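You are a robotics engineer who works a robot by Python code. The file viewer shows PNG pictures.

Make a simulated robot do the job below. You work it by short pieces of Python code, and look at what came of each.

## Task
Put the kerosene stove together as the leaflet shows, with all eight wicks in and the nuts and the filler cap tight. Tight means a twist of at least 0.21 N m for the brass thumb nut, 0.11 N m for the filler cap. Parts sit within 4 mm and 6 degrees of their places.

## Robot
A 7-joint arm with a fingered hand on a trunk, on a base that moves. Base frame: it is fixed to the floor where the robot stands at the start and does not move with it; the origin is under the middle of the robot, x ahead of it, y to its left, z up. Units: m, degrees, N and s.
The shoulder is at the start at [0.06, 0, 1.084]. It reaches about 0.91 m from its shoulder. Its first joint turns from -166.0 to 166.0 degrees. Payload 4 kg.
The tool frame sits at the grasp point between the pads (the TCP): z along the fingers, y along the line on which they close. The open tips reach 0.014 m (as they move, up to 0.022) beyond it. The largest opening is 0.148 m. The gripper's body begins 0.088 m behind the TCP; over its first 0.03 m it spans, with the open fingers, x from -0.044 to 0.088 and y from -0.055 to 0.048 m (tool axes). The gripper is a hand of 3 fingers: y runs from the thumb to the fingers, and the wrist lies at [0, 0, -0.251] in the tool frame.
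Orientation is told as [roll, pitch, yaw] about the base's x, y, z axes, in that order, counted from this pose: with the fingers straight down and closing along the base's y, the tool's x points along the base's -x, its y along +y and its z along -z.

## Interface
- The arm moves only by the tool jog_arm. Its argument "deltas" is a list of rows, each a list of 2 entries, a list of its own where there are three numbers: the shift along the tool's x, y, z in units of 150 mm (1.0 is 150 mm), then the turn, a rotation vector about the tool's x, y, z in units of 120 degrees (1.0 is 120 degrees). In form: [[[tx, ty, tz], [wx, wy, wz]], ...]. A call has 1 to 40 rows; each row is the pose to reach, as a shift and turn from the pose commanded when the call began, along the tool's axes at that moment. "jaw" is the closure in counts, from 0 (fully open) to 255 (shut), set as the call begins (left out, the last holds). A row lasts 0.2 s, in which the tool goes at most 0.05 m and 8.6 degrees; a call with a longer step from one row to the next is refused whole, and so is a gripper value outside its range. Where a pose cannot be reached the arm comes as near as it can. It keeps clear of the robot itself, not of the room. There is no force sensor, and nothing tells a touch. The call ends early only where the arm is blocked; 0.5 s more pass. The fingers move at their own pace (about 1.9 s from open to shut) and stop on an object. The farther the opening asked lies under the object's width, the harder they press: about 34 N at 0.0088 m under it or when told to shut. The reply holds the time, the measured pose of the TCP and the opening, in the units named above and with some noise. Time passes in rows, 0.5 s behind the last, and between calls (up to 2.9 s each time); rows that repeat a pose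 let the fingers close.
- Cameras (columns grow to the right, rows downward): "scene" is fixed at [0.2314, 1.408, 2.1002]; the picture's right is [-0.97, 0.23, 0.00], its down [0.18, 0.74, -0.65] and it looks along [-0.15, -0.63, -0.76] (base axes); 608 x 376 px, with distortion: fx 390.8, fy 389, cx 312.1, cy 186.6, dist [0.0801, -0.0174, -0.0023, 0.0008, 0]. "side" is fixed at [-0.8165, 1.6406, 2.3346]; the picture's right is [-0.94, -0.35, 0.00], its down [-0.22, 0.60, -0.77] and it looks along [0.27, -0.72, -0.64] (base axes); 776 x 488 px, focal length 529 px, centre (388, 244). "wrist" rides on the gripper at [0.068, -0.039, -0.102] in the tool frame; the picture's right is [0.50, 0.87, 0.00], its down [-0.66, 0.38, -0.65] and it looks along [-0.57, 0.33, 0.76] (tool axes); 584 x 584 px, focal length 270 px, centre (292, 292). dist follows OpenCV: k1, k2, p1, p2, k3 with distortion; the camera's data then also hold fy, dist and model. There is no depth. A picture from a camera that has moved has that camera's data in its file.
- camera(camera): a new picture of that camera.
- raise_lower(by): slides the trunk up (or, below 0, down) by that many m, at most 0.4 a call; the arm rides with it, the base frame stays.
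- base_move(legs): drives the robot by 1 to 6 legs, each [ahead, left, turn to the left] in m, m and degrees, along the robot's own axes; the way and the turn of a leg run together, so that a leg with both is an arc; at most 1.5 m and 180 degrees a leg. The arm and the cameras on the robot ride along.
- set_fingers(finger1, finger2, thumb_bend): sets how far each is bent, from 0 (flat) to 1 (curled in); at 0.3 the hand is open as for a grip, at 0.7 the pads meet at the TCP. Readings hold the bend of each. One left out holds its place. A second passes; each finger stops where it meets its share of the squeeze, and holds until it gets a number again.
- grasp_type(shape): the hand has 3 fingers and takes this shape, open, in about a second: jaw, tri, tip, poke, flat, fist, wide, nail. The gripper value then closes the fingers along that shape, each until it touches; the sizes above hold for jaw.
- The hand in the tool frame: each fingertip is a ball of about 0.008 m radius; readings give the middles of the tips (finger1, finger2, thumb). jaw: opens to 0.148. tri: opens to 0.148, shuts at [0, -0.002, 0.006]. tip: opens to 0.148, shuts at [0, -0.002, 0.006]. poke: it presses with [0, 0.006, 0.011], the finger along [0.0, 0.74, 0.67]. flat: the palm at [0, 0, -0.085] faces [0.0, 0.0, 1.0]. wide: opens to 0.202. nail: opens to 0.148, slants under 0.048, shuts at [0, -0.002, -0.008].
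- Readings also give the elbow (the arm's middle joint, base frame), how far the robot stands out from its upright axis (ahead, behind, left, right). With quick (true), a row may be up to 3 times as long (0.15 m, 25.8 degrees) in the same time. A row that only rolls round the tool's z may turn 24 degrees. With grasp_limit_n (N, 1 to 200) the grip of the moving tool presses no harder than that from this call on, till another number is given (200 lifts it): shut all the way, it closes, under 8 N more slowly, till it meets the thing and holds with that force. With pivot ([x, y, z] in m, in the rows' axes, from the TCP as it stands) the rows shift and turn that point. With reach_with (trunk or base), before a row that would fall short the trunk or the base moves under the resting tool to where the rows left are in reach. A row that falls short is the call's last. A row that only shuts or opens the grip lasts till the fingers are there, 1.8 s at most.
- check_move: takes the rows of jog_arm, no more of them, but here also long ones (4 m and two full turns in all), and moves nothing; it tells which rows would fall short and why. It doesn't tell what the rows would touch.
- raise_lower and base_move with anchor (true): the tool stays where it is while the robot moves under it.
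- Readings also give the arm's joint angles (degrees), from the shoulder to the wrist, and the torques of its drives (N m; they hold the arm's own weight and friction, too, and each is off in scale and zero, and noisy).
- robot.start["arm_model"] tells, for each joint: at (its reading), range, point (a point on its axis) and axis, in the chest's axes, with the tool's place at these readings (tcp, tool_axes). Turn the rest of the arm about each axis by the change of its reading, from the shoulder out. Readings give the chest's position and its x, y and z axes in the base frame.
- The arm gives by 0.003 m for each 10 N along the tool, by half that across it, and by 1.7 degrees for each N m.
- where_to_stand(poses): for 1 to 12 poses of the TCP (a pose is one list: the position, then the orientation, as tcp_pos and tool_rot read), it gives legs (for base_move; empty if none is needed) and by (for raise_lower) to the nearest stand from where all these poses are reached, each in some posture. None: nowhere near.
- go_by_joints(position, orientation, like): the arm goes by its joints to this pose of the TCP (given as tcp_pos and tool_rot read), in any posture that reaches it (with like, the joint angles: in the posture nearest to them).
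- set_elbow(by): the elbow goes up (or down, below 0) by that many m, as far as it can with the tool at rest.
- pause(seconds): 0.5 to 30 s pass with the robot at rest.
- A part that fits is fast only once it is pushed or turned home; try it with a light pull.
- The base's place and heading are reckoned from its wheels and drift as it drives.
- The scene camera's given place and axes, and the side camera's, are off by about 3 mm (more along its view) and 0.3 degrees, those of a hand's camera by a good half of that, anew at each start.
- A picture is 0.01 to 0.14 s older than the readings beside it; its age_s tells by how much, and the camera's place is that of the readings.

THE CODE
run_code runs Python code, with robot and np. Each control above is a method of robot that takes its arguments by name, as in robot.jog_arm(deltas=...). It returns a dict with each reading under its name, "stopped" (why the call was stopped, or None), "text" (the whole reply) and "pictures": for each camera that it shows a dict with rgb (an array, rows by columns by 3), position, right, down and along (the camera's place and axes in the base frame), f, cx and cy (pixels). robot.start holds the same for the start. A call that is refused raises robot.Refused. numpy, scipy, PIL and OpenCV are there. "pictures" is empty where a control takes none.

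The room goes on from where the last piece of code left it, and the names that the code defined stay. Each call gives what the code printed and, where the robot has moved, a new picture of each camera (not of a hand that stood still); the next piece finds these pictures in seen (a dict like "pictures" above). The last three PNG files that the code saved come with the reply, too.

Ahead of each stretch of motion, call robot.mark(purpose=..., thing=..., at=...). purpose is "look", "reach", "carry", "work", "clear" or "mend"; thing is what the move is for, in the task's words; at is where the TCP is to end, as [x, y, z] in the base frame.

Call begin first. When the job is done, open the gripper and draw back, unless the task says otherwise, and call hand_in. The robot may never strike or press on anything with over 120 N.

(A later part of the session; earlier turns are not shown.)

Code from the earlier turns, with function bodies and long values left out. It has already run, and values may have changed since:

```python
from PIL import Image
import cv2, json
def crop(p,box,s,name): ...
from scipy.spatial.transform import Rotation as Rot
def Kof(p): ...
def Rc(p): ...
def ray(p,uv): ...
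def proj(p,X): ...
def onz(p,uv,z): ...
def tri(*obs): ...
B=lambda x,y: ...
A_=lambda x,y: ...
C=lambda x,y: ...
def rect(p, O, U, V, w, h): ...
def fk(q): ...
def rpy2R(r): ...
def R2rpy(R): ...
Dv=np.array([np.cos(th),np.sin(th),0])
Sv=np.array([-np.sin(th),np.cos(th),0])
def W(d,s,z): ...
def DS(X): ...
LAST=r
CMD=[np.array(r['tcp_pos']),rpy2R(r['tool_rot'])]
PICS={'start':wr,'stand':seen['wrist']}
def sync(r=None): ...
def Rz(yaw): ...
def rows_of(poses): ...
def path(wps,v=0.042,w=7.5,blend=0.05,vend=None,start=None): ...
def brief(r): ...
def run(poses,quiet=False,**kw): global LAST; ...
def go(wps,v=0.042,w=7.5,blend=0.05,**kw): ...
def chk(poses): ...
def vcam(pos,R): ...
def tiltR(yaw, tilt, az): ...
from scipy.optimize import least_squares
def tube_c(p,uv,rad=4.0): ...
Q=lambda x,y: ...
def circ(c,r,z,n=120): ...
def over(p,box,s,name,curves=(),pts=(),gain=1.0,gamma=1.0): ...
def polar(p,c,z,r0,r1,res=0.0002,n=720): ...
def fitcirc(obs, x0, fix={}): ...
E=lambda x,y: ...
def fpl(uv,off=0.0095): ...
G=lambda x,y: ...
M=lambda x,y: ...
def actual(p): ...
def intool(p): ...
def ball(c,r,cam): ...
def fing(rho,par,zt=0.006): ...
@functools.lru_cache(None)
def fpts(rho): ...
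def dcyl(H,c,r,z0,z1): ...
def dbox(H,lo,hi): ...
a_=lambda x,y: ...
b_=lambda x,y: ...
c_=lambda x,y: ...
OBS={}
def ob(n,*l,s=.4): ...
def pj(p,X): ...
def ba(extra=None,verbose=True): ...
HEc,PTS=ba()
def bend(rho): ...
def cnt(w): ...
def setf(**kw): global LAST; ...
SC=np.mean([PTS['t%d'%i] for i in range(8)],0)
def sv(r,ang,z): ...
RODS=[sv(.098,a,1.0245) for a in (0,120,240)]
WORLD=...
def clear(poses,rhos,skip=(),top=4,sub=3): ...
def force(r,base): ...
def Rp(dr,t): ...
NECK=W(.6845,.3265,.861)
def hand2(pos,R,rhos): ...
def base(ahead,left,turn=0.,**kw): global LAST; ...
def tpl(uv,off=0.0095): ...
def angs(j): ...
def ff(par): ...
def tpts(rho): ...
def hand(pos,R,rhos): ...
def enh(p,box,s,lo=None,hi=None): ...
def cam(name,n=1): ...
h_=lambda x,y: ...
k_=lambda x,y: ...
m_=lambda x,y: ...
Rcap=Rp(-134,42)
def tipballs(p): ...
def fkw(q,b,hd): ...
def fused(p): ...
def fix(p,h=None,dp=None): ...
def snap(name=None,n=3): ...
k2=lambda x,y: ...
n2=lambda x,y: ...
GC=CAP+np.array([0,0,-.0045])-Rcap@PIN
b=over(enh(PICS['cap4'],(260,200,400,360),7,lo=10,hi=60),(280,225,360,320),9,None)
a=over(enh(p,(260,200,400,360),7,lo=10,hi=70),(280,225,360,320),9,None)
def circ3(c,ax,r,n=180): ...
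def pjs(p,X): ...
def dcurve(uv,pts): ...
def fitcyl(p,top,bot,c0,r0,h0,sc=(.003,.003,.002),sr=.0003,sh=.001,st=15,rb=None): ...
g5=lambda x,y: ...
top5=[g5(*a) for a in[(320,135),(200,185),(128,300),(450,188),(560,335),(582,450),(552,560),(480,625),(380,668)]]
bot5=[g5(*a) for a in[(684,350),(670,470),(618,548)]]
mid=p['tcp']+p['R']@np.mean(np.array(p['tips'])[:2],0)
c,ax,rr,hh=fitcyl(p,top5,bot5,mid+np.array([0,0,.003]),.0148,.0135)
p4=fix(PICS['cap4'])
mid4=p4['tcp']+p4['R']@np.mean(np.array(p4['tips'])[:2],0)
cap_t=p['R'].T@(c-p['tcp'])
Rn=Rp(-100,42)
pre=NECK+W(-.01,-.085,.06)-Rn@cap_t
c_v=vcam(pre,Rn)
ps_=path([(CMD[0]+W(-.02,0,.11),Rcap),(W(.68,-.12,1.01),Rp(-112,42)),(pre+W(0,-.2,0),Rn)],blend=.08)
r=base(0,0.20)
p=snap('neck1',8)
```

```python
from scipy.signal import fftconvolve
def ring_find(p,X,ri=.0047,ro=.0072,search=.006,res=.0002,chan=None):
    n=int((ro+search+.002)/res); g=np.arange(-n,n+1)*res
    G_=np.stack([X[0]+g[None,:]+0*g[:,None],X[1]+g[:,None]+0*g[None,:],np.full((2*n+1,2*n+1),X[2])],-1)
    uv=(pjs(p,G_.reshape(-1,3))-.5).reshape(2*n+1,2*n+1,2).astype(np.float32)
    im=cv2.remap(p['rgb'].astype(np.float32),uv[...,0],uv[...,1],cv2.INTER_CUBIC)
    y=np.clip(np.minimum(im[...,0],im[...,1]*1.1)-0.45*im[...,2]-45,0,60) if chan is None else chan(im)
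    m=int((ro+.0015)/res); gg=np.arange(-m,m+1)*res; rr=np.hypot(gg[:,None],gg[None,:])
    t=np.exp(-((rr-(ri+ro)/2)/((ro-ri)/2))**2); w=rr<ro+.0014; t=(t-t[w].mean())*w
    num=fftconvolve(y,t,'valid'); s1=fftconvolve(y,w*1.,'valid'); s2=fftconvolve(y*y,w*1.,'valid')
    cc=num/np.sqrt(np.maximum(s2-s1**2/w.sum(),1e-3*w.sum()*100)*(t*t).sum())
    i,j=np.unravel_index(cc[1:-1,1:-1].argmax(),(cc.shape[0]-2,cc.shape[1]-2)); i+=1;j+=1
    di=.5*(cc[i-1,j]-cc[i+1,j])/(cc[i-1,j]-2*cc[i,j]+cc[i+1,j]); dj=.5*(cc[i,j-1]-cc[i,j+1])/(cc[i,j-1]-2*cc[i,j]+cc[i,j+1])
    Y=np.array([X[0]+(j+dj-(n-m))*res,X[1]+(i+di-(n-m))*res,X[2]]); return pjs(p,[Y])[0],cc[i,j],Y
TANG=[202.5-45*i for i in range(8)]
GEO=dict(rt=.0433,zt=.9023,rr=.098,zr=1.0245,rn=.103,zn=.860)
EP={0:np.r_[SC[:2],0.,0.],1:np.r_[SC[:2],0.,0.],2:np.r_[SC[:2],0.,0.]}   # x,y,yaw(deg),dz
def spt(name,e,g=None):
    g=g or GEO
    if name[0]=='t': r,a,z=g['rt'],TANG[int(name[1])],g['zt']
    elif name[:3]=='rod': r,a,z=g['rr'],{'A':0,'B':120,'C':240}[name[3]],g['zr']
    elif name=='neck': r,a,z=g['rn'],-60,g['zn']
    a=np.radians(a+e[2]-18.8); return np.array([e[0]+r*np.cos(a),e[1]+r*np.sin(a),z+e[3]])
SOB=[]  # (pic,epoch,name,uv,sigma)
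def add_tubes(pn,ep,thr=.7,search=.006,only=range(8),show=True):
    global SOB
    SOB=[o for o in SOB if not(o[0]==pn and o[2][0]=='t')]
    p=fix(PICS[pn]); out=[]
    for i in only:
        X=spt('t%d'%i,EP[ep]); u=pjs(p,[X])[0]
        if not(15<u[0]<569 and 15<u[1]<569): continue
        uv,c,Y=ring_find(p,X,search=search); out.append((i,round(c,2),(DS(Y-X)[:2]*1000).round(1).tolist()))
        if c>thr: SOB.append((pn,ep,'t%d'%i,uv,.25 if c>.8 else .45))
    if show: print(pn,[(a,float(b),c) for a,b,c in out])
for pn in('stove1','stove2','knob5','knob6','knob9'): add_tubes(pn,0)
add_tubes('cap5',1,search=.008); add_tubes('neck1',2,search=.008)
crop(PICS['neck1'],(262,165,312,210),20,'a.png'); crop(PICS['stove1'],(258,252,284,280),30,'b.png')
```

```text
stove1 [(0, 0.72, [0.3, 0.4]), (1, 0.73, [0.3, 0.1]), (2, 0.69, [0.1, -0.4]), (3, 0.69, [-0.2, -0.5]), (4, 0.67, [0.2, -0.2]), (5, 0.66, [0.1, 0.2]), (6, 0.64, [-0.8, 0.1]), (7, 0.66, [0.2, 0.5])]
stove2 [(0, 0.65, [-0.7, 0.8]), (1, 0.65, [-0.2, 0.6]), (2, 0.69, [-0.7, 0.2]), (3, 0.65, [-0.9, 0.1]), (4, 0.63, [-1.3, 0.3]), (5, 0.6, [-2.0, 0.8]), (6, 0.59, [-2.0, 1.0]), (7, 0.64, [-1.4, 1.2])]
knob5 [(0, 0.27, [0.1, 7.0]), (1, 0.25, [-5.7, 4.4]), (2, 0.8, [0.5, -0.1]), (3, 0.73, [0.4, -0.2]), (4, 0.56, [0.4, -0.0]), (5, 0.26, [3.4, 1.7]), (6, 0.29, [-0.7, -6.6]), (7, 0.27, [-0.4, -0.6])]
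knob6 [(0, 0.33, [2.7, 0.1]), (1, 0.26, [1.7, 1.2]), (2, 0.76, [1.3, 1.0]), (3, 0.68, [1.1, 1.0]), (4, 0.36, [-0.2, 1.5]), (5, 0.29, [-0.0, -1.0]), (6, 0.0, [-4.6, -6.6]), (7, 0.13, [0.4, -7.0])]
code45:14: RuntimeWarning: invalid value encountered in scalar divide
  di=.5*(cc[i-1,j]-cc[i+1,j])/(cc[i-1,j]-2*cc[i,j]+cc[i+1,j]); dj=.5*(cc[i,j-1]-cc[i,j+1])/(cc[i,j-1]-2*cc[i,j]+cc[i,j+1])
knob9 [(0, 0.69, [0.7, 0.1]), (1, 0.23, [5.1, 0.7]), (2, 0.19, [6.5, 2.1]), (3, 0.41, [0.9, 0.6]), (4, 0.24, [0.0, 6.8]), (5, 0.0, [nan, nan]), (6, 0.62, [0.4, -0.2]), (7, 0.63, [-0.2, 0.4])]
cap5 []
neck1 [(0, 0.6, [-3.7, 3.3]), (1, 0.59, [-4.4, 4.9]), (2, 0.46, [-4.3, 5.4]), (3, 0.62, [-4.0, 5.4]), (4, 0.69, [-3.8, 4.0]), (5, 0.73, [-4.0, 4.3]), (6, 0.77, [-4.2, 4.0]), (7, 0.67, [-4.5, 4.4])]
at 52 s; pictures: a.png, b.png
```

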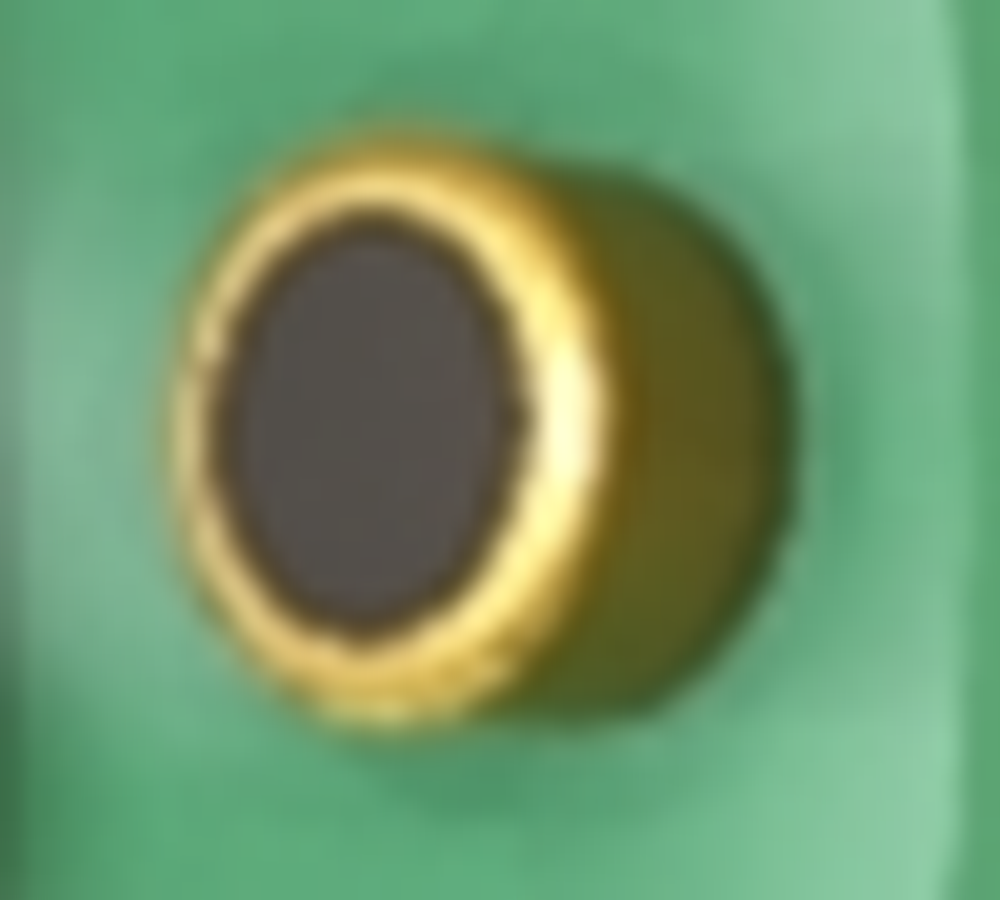

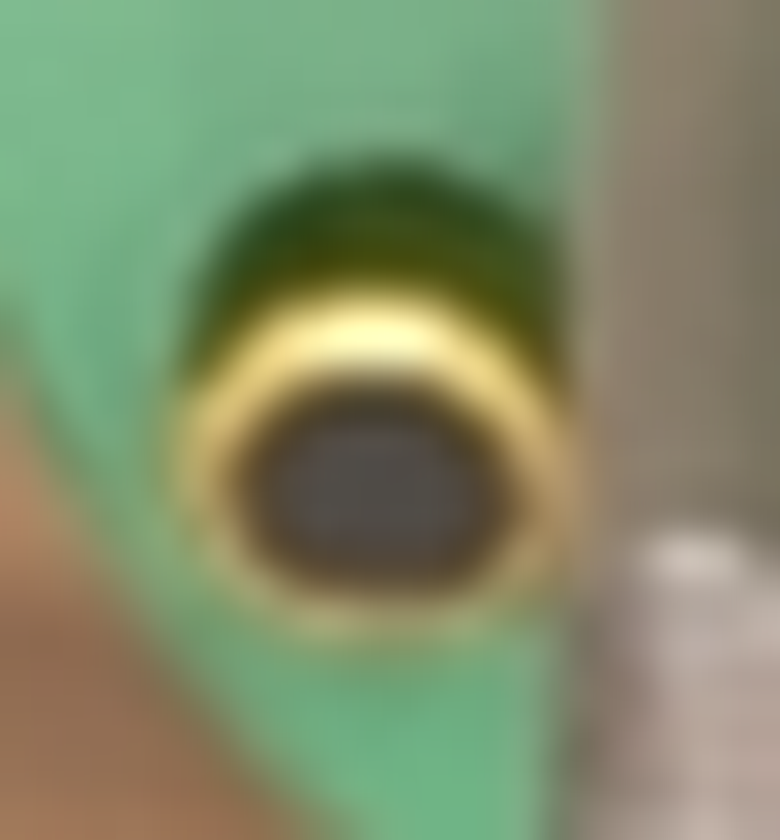

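```python
import warnings; warnings.filterwarnings('ignore')
for pn in('stove1','stove2','knob5','knob6','knob9'): add_tubes(pn,0,thr=.55,show=False)
add_tubes('neck1',2,thr=.58,search=.008,show=False)
SOB+=[('neck1',2,'neck',np.array([280.4,186.0]),.2),('stove1',0,'neck',np.array([270.5,268.3]),.25),('thumb80',1,'neck',np.array([562,176.2]),.4)]
SOB+=[(o[0],0,n,o[1],.4) for n in('rodA','rodC') for o in OBS[n]]+[('stove2',0,'rodB',np.array(Q(761,636)),.4)]
MOB={n:v for n,v in OBS.items() if n[0]!='t' and n[:3]!='rod' and n!='cb'}
def ba2(verbose=True,fixh=False,use=None):
    global HEc,GEO
    so=[o for o in SOB if use is None or o[0] in use]
    mn=list(MOB) if not fixh else []; pn=sorted({o[0] for o in so}|{o[0] for n in mn for o in MOB[n]}); eps=sorted({o[1] for o in so}); gk=list(GEO)
    X0=np.array([PTS[n] for n in mn]).reshape(-1,3); g0=dict(GEO); E0={k:EP[k].copy() for k in eps}; h0=HEc.copy()
    def un(x):
        x=x/1000; k=0; h=h0+x[:6]; k=6; g={a:g0[a]+x[k+i] for i,a in enumerate(gk)}; k+=len(gk)
        e={a:E0[a]+x[k+4*i:k+4*i+4]*[1,1,573,1] for i,a in enumerate(eps)}; k+=4*len(eps)
        dp={a:x[k+6*i:k+6*i+6] for i,a in enumerate(pn)}; k+=6*len(pn)
        return h,g,e,dp,X0+x[k:].reshape(-1,3)
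    def f(x):
        h,g,e,dp,X=un(x); F={k:fix(PICS[k],h,dp[k]) for k in pn}
        r=[(pj(F[o[0]],spt(o[2],e[o[1]],g))-o[3])/o[4] for o in so]
        r+=[(pj(F[o[0]],X[i])-o[1])/o[2] for i,n in enumerate(mn) for o in MOB[n]]
        r+=[np.r_[dp[k][:3]/(.00038 if 'read' in PICS[k] else .00055),dp[k][3:]/np.radians(.06)] for k in pn]
        r+=[h[:3]/.0017,h[3:]/np.radians(.2)] if not fixh else [(h-h0)/1e-6,np.array([g[a]-g0[a] for a in gk])/1e-6]
        r+=[np.array([g[a]-g0[a] for a in gk])/.005]+[np.r_[(e[a][:2]-E0[a][:2])/.01,(e[a][2]-E0[a][2])/1.5,e[a][3]/(.0005 if a else 1e-5)] for a in eps]
        return np.concatenate(r)
    s=least_squares(f,np.zeros(6+len(gk)+4*len(eps)+6*len(pn)+X0.size),loss='soft_l1')
    h,g,e,dp,X=un(s.x); sd=np.sqrt(np.diag(np.linalg.inv(s.jac.T@s.jac)))
    HEc=h;GEO=g;EP.update(e); PTS.update(dict(zip(mn,X)))
    for k in pn: PICS[k]['dp']=dp[k]
    if verbose:
        print('h',h[:3]*1000,np.degrees(h[3:]),'sd',sd[:6].round(2),'rms',np.sqrt(np.mean(s.fun**2)).round(2)); print({a:round(float(v),4) for a,v in g.items()},sd[6:12].round(2))
    for i,a in enumerate(eps): print('epoch',a,DS([*e[a][:2],0])[:2],'yaw',e[a][2].round(2),'dz',e[a][3].round(4),'sd',sd[6+len(gk)+4*i:][:4].round(2))
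ba2()
NECK=spt('neck',EP[2]); print(DS(NECK)); print({n:DS(PTS[n]).round(4).tolist() for n in('n1','n2','knob','w8','w1','peg','c1')})
pn1=fix(PICS['neck1'],dp=PICS['neck1']['dp'])
over(pn1,(262,165,312,210),20,'a.png',[circ(NECK,.0078,NECK[2]),circ(NECK,.0105,NECK[2]-.002),circ(NECK,.0105,NECK[2]-.015)])
over(enh(pn1,(260,200,400,360),7,lo=10,hi=130),(285,230,365,305),12,'b.png')
```

```text
h [-1.5158  0.9612  0.2087] [ 0.145  -0.2115  0.0593] sd [0.72 0.7  1.46 1.81 2.08 2.2 ] rms 0.43
{'rt': 0.0429, 'zt': 0.9034, 'rr': 0.0977, 'zr': 1.0247, 'rn': 0.103, 'zn': 0.8631} [0.17 1.25 0.36 1.36 0.45 1.43]
epoch 0 [0.6333 0.4161] yaw -0.29 dz -0.0 sd [0.55 0.62 0.31 0.01]
epoch 1 [0.6323 0.4165] yaw -0.02 dz -0.0 sd [3.05 1.2  2.53 0.5 ]
epoch 2 [0.6314 0.4155] yaw -0.03 dz 0.0001 sd [0.81 1.45 0.34 0.45]
[0.6828 0.3262 0.8632]
{'n1': [0.443, -0.3646, 0.8014], 'n2': [0.4523, -0.2737, 0.8016], 'knob': [0.4567, -0.2038, 0.8099], 'w8': [0.487, -0.1532, 0.8617], 'w1': [0.484, -0.3694, 0.8613], 'peg': [0.4955, 0.4168, 0.884], 'c1': [0.4746, -0.1376, 0.8161]}
at 52 s; pictures: a.png, b.png
```

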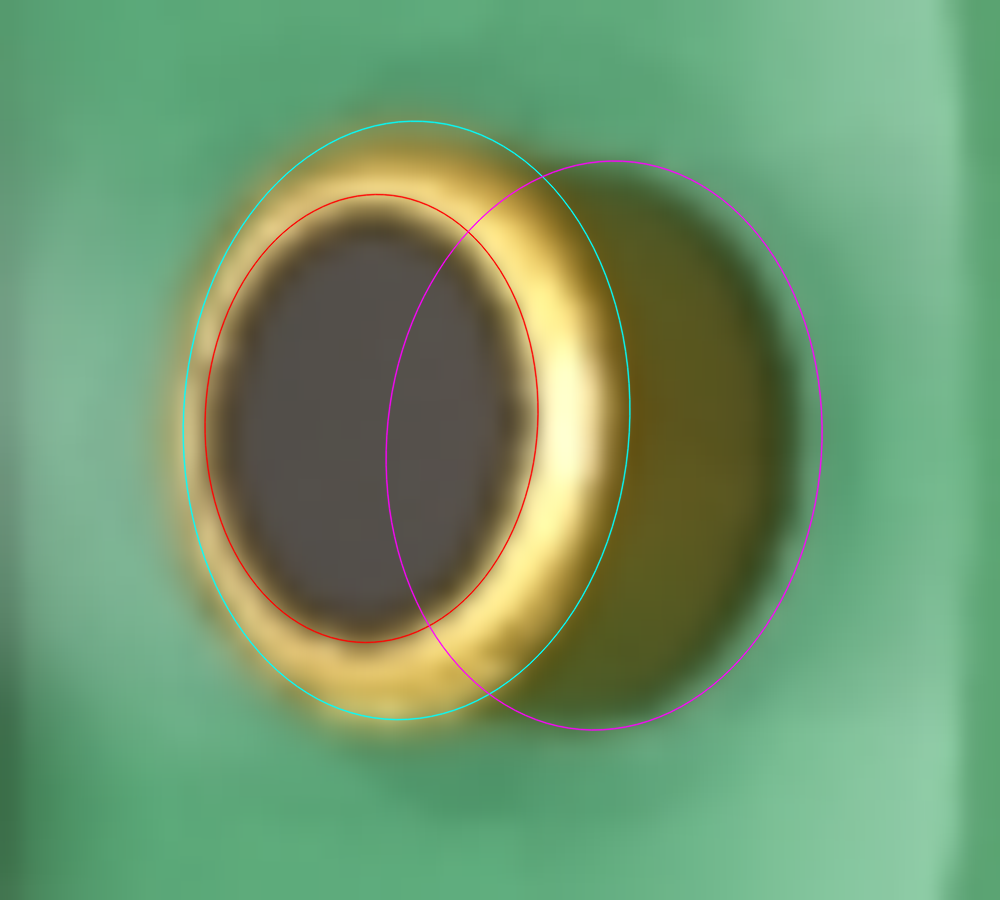

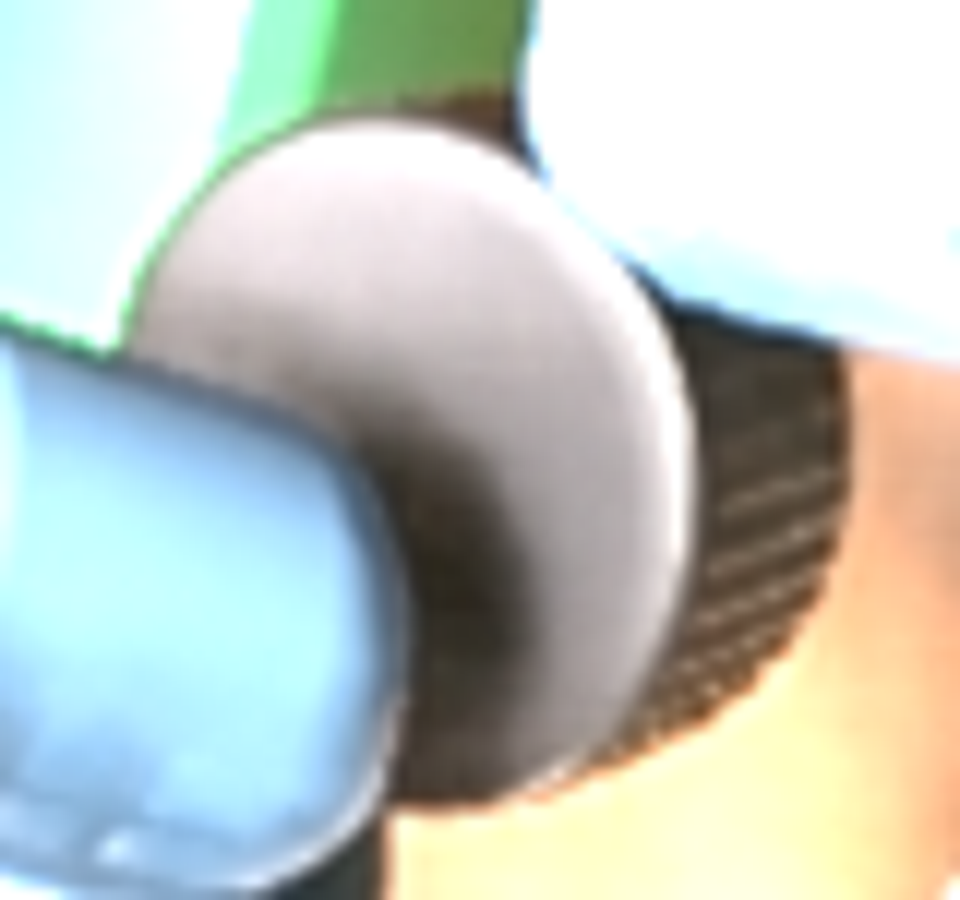

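```python
g6=lambda x,y:(285+x/12,230+y/12)
top6=[g6(*a) for a in[(380,110),(220,163),(128,325),(545,180),(665,305),(705,480),(668,660),(590,762),(440,812)]]; bot6=[g6(*a) for a in[(850,360),(848,500),(800,640),(720,720)]]
p=pn1; mid=p['tcp']+p['R']@np.mean(np.array(p['tips'])[:2],0); print('mid',DS(mid))
c,ax,rr,hh=fitcyl(p,top6,bot6,mid+np.array([0,0,.0033]),.0149,.0135,sc=(.002,.002,.0012))
cap_t=p['R'].T@(c-p['tcp']); capax_t=p['R'].T@ax; print(cap_t)
def setworld(ep):
    global SC,RODS,NECK
    e=EP[ep]; SC=np.array([e[0],e[1],GEO['zt']+e[3]]); RODS=[spt('rod'+k,e) for k in 'ABC']; NECK=spt('neck',e)
    for k,X in zip('ABC',RODS): WORLD['rod'+k]=(X,.004,.84,X[2])
    WORLD['plate']=(SC,.083,.894,.906); WORLD['tank']=(SC,.126,.78,.848)
setworld(2)
over(p,(100,40,260,300),4,'a.png',[circ(SC,.083,.906),circ(SC,.083,.894),circ(SC,.058,.906),circ(SC,.029,.909),circ(SC,.031,.903)])
tips=np.array(p['tips'])
for dz in(.018,.008,.0025):
    row=[]
    for dr in(-60,-70,-80,-90,-100,-110,-120,-130,-135,-140):
        R=Rp(dr,42); pos=NECK+np.array([0,0,dz])-R@cap_t; H=hand(pos,R,[.029,.022,-.005])
        row.append('%d:%.0f/%.0f'%(dr,1000*dcyl(H,*WORLD['plate']),1000*dcyl(H,*WORLD['tank'])))
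    print(dz,' '.join(row))
```

```text
mid [0.6736 0.2474 0.9169]
top [0.6733 0.2469 0.9197] tilt deg(d,s) [-2.5  4. ] r 0.0147 h 0.0129 sd [0.35 0.53 1.02 2.3  1.72 0.15 0.56] res [ 0.   1.  -0.5 -1.9  1.4  0.3 -0.2 -0.1 -0.9  0.1 -0.9  0.4  1.1]
[0.0042 0.0127 0.0066]
0.018 -60:7/24 -70:6/24 -80:6/24 -90:5/24 -100:4/24 -110:-1/24 -120:-6/24 -130:-11/24 -135:-14/24 -140:-16/24
0.008 -60:4/14 -70:3/14 -80:3/14 -90:2/14 -100:2/14 -110:3/14 -120:0/14 -130:-7/14 -135:-11/14 -140:-13/14
0.0025 -60:4/8 -70:3/8 -80:3/8 -90:2/8 -100:2/8 -110:3/8 -120:3/8 -130:-4/8 -135:-8/8 -140:-12/8
at 52 s; pictures: a.png
```

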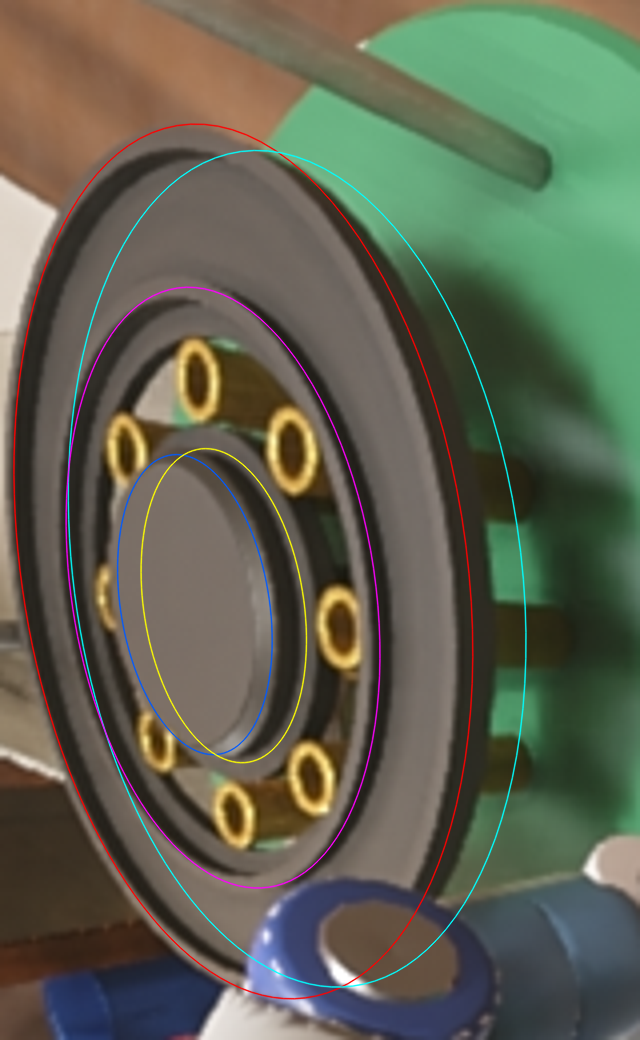

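```python
WORLD['plate']=(SC,.083,.900,.909)
axw=p['R']@capax_t; wv=np.cross(axw,[0,0,1.])*.8; Rl=Rot.from_rotvec(wv).as_matrix()@p['R']   # levelled, at about dir -100
def Rcapdir(dr): return Rot.from_euler('z',dr+100,degrees=True).as_matrix()@Rl
R1=Rcapdir(-66); hov=NECK+np.array([0,0,.0185])-R1@cap_t
e=np.cos(np.radians(-66))*Dv+np.sin(np.radians(-66))*Sv
ps_=path([(hov+e*.035+np.array([0,0,.008]),R1),(hov,R1)],v=.022,w=6,blend=.015); clear(ps_,[.029,.022,-.005]); chk(ps_)
robot.mark(purpose="carry",thing="filler cap",at=list(hov-np.array([0,0,.015])))
r=run(ps_)
p=snap('neck2',8); print(r['fingertips'])
add_tubes('neck2',2,thr=.55)
cc=p['tcp']+p['R']@cap_t; print(DS(cc-NECK))
over(enh(p,(260,200,400,360),7,lo=5,hi=170),(280,220,400,320),10,'a.png',[circ(NECK,.0105,NECK[2]-.002),circ(NECK,.0105,NECK[2]-.014),circ(cc,.0148,cc[2]),circ(cc,.0148,cc[2]-.013)])
```

```text
clear [('plate', np.float64(0.0072)), ('wall', np.float64(0.0194)), ('tank', np.float64(0.0236)), ('rodC', np.float64(0.0667))]
every row is in reach
fingertips at the last pose, as now bent (base frame): [[0.771, 0.091, 0.879], [0.73, 0.089, 0.88], [0.747, 0.085, 0.898]]
t 55.0 stopped None tcp [0.7462, 0.0937, 0.895] ds [0.6762 0.3292 0.895 ] rot [-44.6, -2.2, -174.7] w 0.0167 bend [0.58, 0.62, 0.76]
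   q [-12.0, 54.5, -8.4, 75.6, 49.7, 77.2, 49.0] tau [-0.03, -19.36, -0.08, -5.31, 0.57, 0.42, -0.01] err_mm [-1.2  1.  -0.5] trunk [-0.519, 0.071]
[[0.0251, 0.0146, 0.0082], [-0.0162, 0.0138, 0.01], [-0.0001, 0.0051, -0.0084]]
neck2 [(0, 0.66, [-1.3, -0.2]), (1, 0.41, [-1.2, 0.0]), (2, 0.56, [-1.0, 0.2]), (3, 0.77, [-0.9, -0.3]), (4, 0.82, [-0.8, -0.4]), (5, 0.84, [-0.9, -0.5]), (6, 0.81, [-0.9, -0.5]), (7, 0.71, [-0.8, -0.4])]
[-0.0015  0.      0.0173]
at 55 s; pictures: scene, wrist, side, a.png
```

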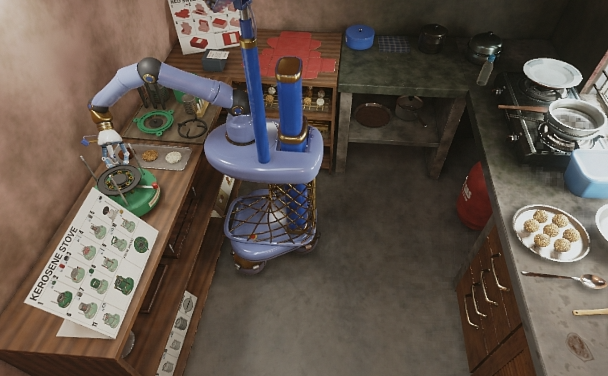

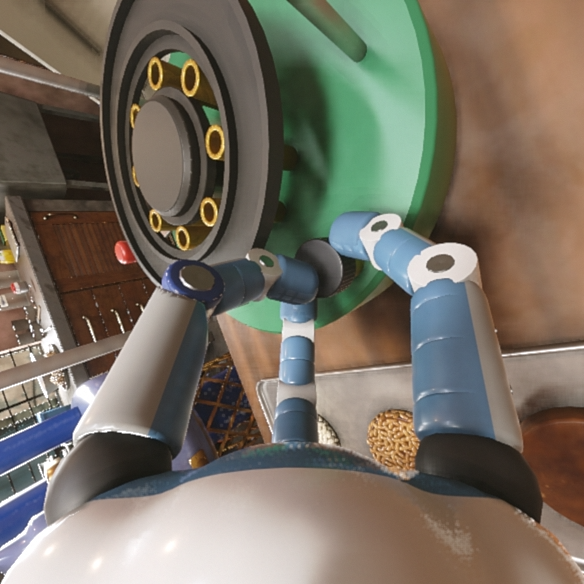

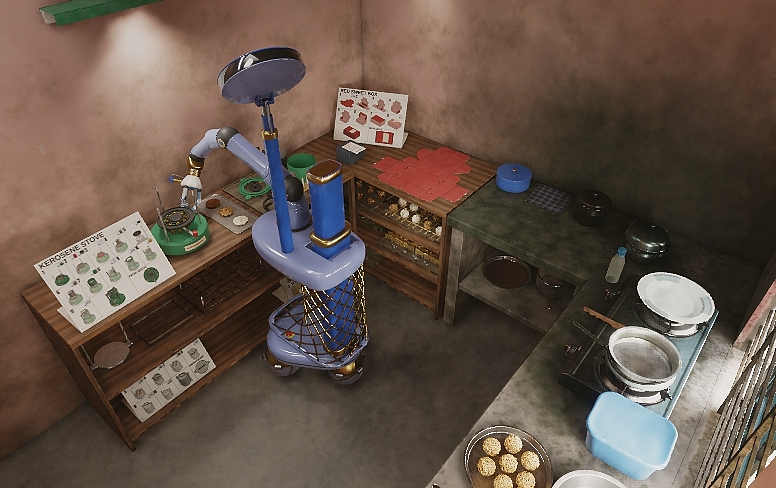

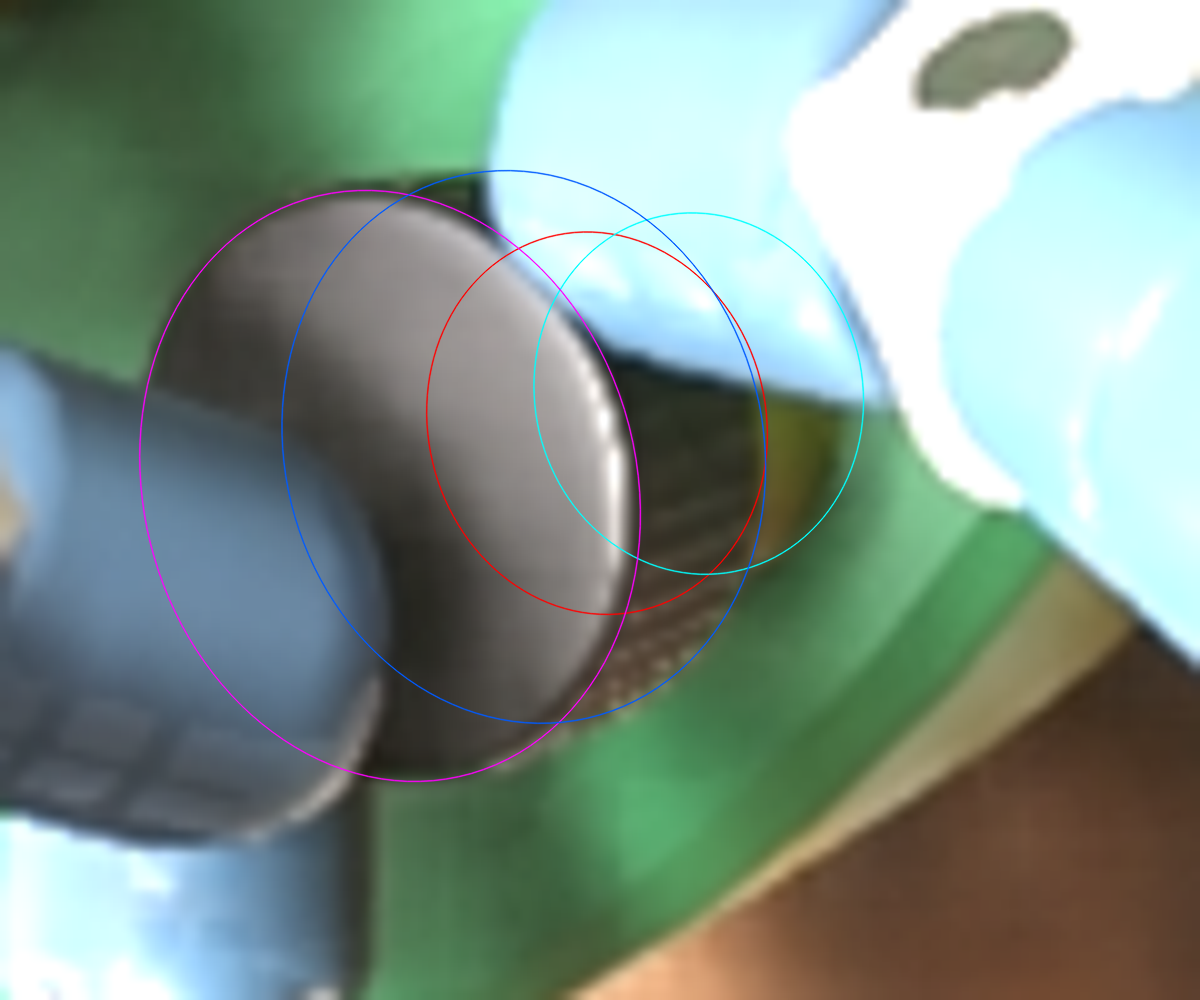

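```python
tau0=LAST['joint torques']
h0=CMD[0]+W(.0006,-.0004,0)
r=run([(h0-np.array([0,0,z]),R1) for z in(.003,.007,.0105)]); print(force(r,tau0),r['fingertips'])
p=snap('neck3',8); cc=p['tcp']+p['R']@cap_t; print(DS(cc-NECK))
over(enh(p,(260,200,400,360),7,lo=5,hi=170),(280,220,400,320),10,'a.png',[circ(NECK,.0105,NECK[2]-.002),circ(NECK,.0105,NECK[2]-.014),circ(cc,.0148,cc[2]),circ(cc,.0148,cc[2]-.013)])
```

```text
t 56.0 stopped None tcp [0.7477, 0.0932, 0.8854] ds [0.6778 0.3292 0.8854] rot [-44.6, -2.2, -174.7] w 0.0167 bend [0.58, 0.62, 0.76]
   q [-11.9, 55.4, -8.2, 75.4, 49.8, 76.6, 48.5] tau [-0.18, -18.81, 0.18, -5.15, 0.59, 0.45, -0.01] err_mm [-0.2  1.   0.4] trunk [-0.519, 0.071]
[-0.   0.5 -0.9] [[0.0251, 0.0146, 0.0082], [-0.0162, 0.0138, 0.01], [-0.0001, 0.0051, -0.0084]]
[-0.0008 -0.0004  0.0082]
at 56 s; pictures: scene, wrist, side, a.png
```

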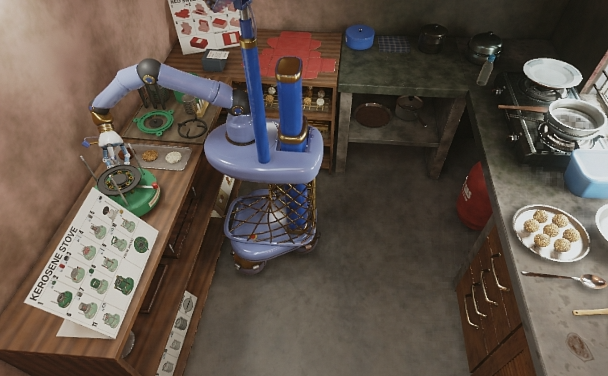

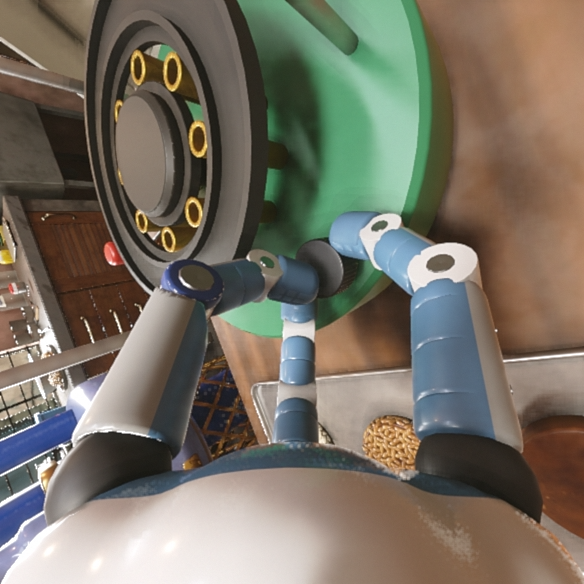

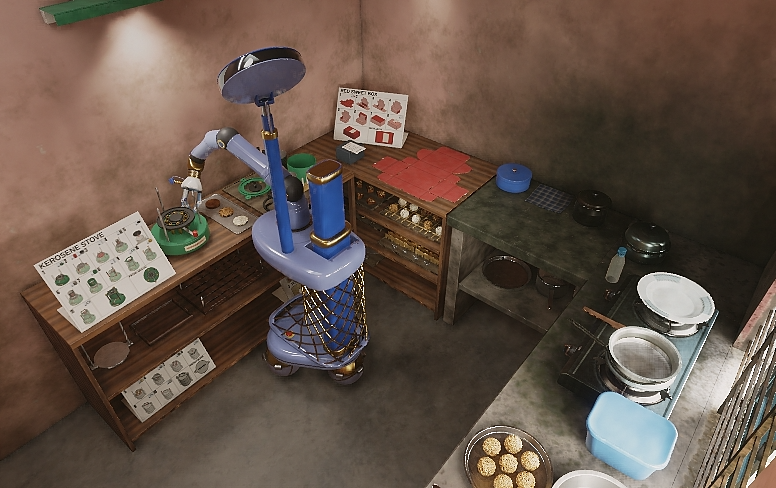

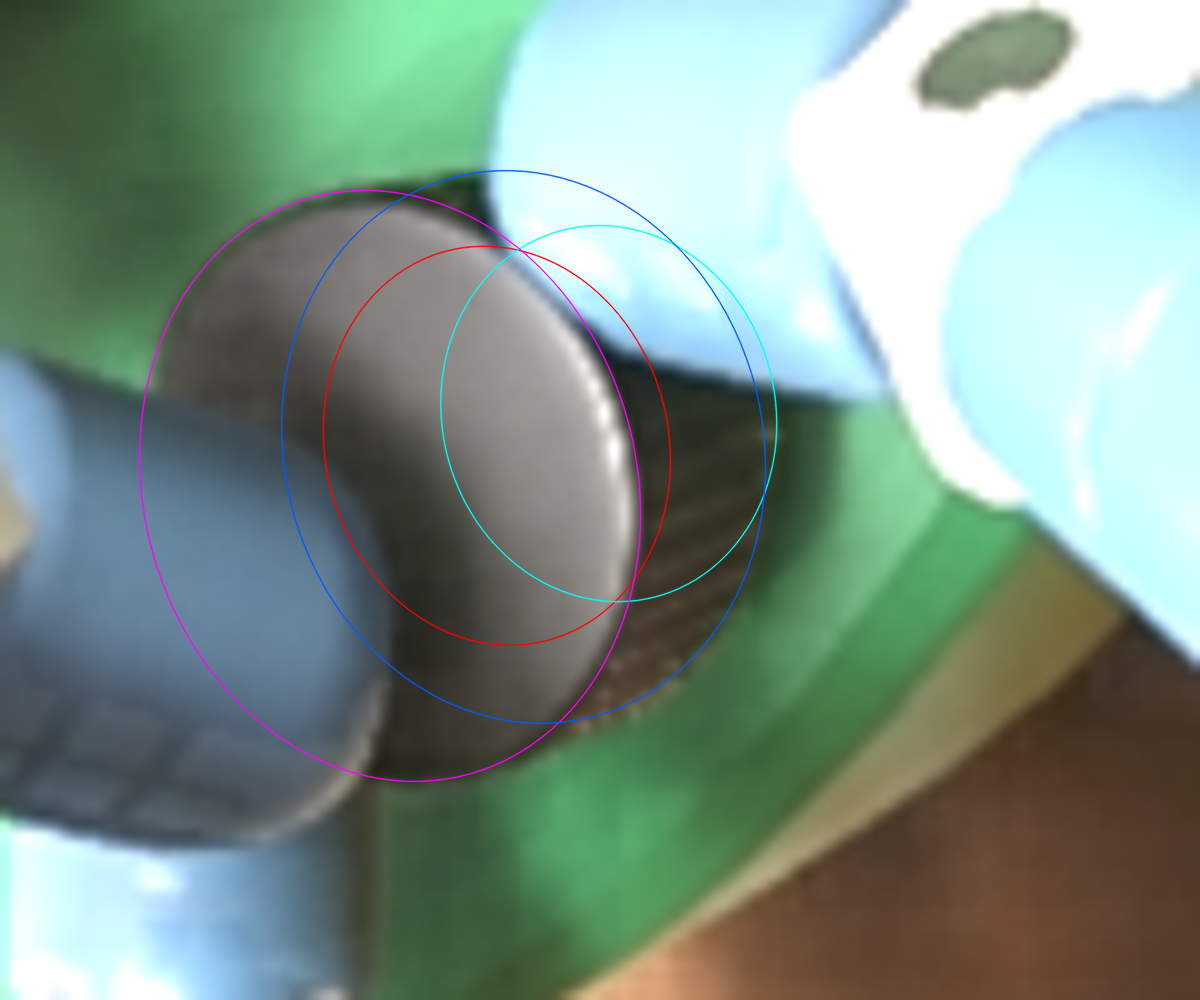

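```python
tau0=[-0.1,-19.1,0.05,-5.2,0.58,0.44,-0.01]
r=run([(h0-np.array([0,0,z]),R1) for z in(.013,.0148)]); print(force(r,tau0),r['fingertips'])
p=snap('neck4',8); cc=p['tcp']+p['R']@cap_t; print(DS(cc-NECK))
def capview(p,name='a.png'):
    cc=p['tcp']+p['R']@cap_t
    return over(enh(p,(260,200,400,360),7,lo=5,hi=150),(280,220,400,320),10,name,[circ(cc,.0148,cc[2]),circ(cc,.0148,cc[2]-.013)])
_=capview(p)
```

```text
t 56.8 stopped None tcp [0.7477, 0.0924, 0.8836] ds [0.678  0.3284 0.8836] rot [-44.5, -2.2, -174.6] w 0.0155 bend [0.58, 0.62, 0.77]
   q [-11.8, 55.8, -8.2, 75.2, 49.8, 76.4, 48.2] tau [-0.57, -17.11, 0.0, -4.13, 0.14, -0.02, -0.03] err_mm [-0.2  0.2  2.9] trunk [-0.519, 0.071]
[-0.4  0.8 -3.8] [[0.025, 0.0129, 0.0083], [-0.0162, 0.0127, 0.0096], [-0.0001, 0.0051, -0.0084]]
[-0.0002 -0.0009  0.0062]
at 57 s; pictures: scene, wrist, side, a.png
```

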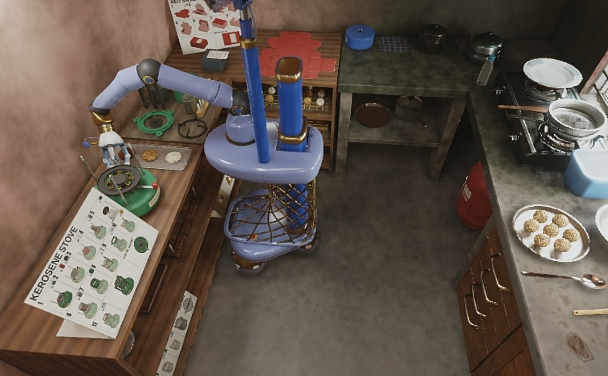

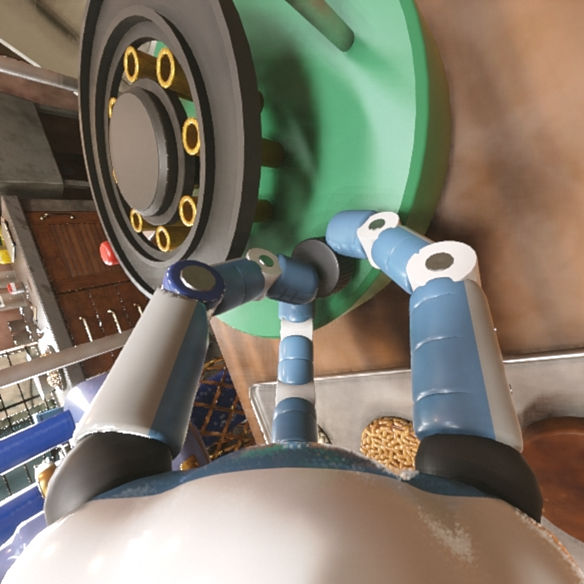

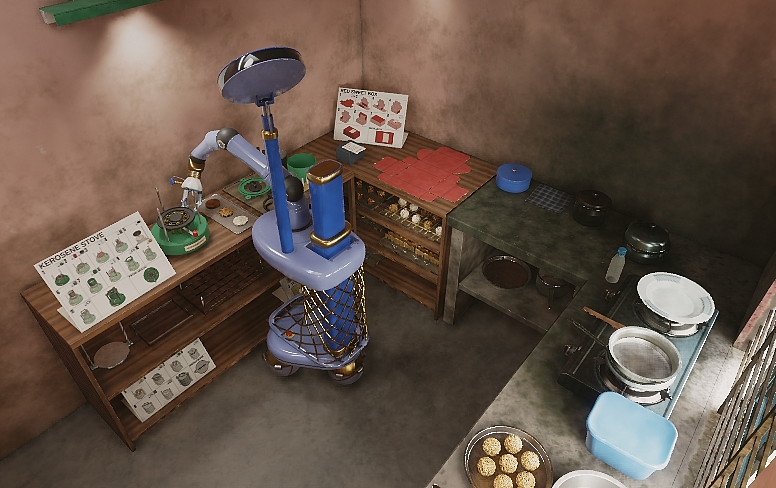

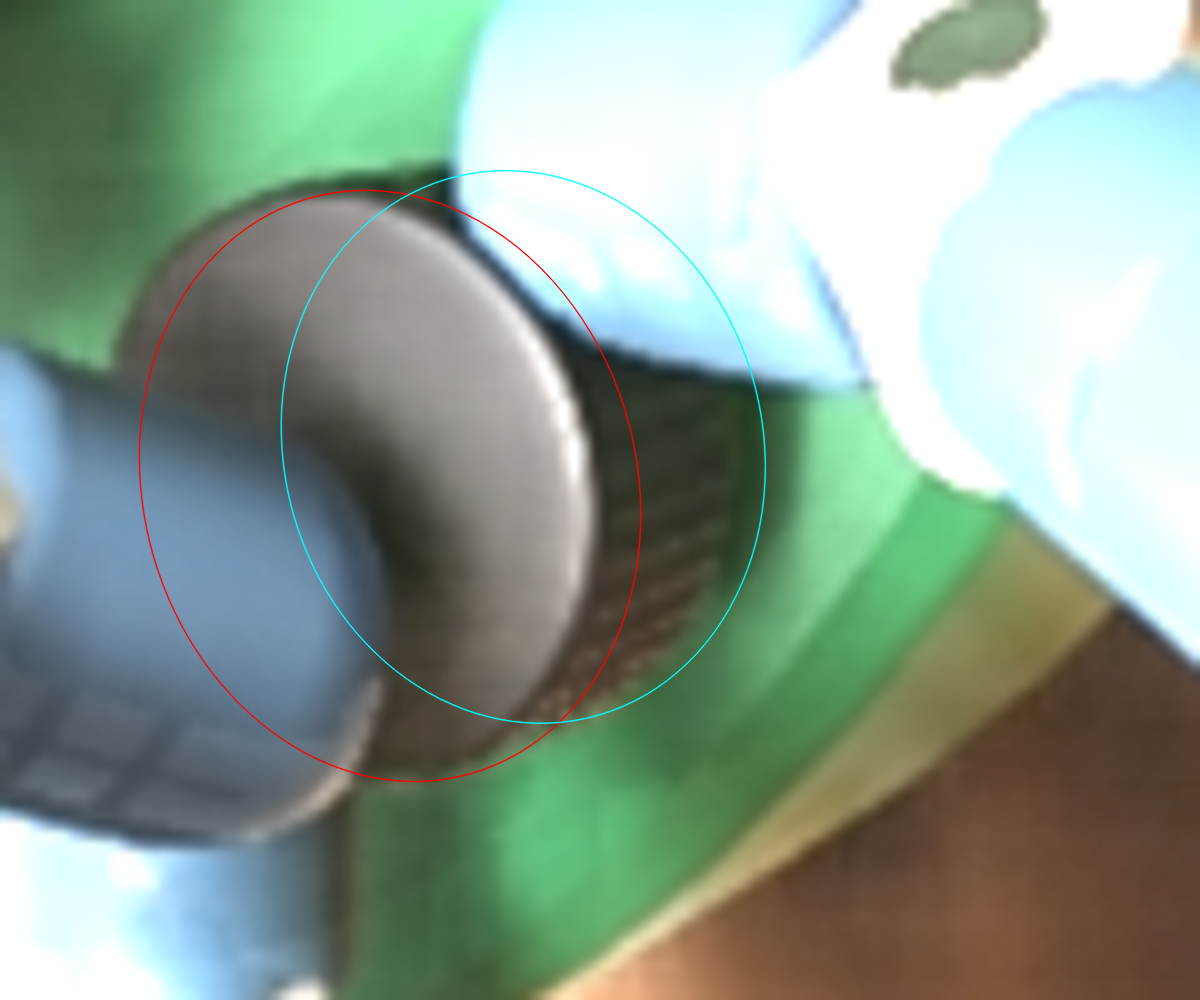

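```python
def swing(c,ang,dz=0.,step=7.8,start=None):
    p0,R0=start or CMD; n=int(np.ceil(abs(ang)/step+.9)); st=np.ones(n); st[0]=.6; st[-1]=.5; f=np.cumsum(st)/st.sum(); out=[]
    for t in f:
        Rr=Rot.from_euler('z',ang*t,degrees=True).as_matrix(); cz=np.array([c[0],c[1],0.])
        out.append((cz+Rr@(p0-cz)+np.array([0,0,dz*t]),Rr@R0))
    return out
AXN=CMD[0]+CMD[1]@cap_t; print(DS(AXN-NECK))
ps_=swing(AXN,-56,dz=0); clear(ps_,[.028,.022,-.005])
robot.mark(purpose="work",thing="filler cap",at=list(ps_[-1][0]))
r=run(ps_); print(r['fingertips'])
p=snap('neck5',8); print(DS(p['tcp']+p['R']@cap_t-NECK)); add_tubes('neck5',2,thr=.55)
_=capview(p)
```

```text
[ 0.0006 -0.0004  0.0037]
clear [('plate', np.float64(0.0052)), ('tank', np.float64(0.0091)), ('rodC', np.float64(0.0277)), ('wall', np.float64(0.0317))]
t 58.9 stopped None tcp [0.7525, 0.0956, 0.8815] ds [0.6815 0.333  0.8815] rot [-44.9, -2.2, 129.5] w 0.0161 bend [0.58, 0.62, 0.77]
   q [-13.4, 37.0, -3.3, 116.6, 100.0, 34.9, 42.2] tau [-0.23, -13.66, 0.2, -3.29, 0.18, 0.12, -0.03] err_mm [-0.5  1.8  0.8] trunk [-0.519, 0.071]
[[0.0256, 0.0127, 0.0072], [-0.0153, 0.0129, 0.0096], [-0.0001, 0.0051, -0.0084]]
[-0.001   0.0009  0.0045]
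neck5 [(0, 0.07, [3.7, 8.4]), (1, 0.03, [-3.8, -8.7]), (2, 0.17, [-1.8, -5.2]), (3, 0.53, [0.3, 2.7]), (4, 0.67, [0.3, 1.3]), (5, 0.36, [0.1, 2.3]), (6, 0.16, [6.8, -3.4]), (7, 0.22, [-0.8, 2.0])]
at 59 s; pictures: scene, wrist, side, a.png
```

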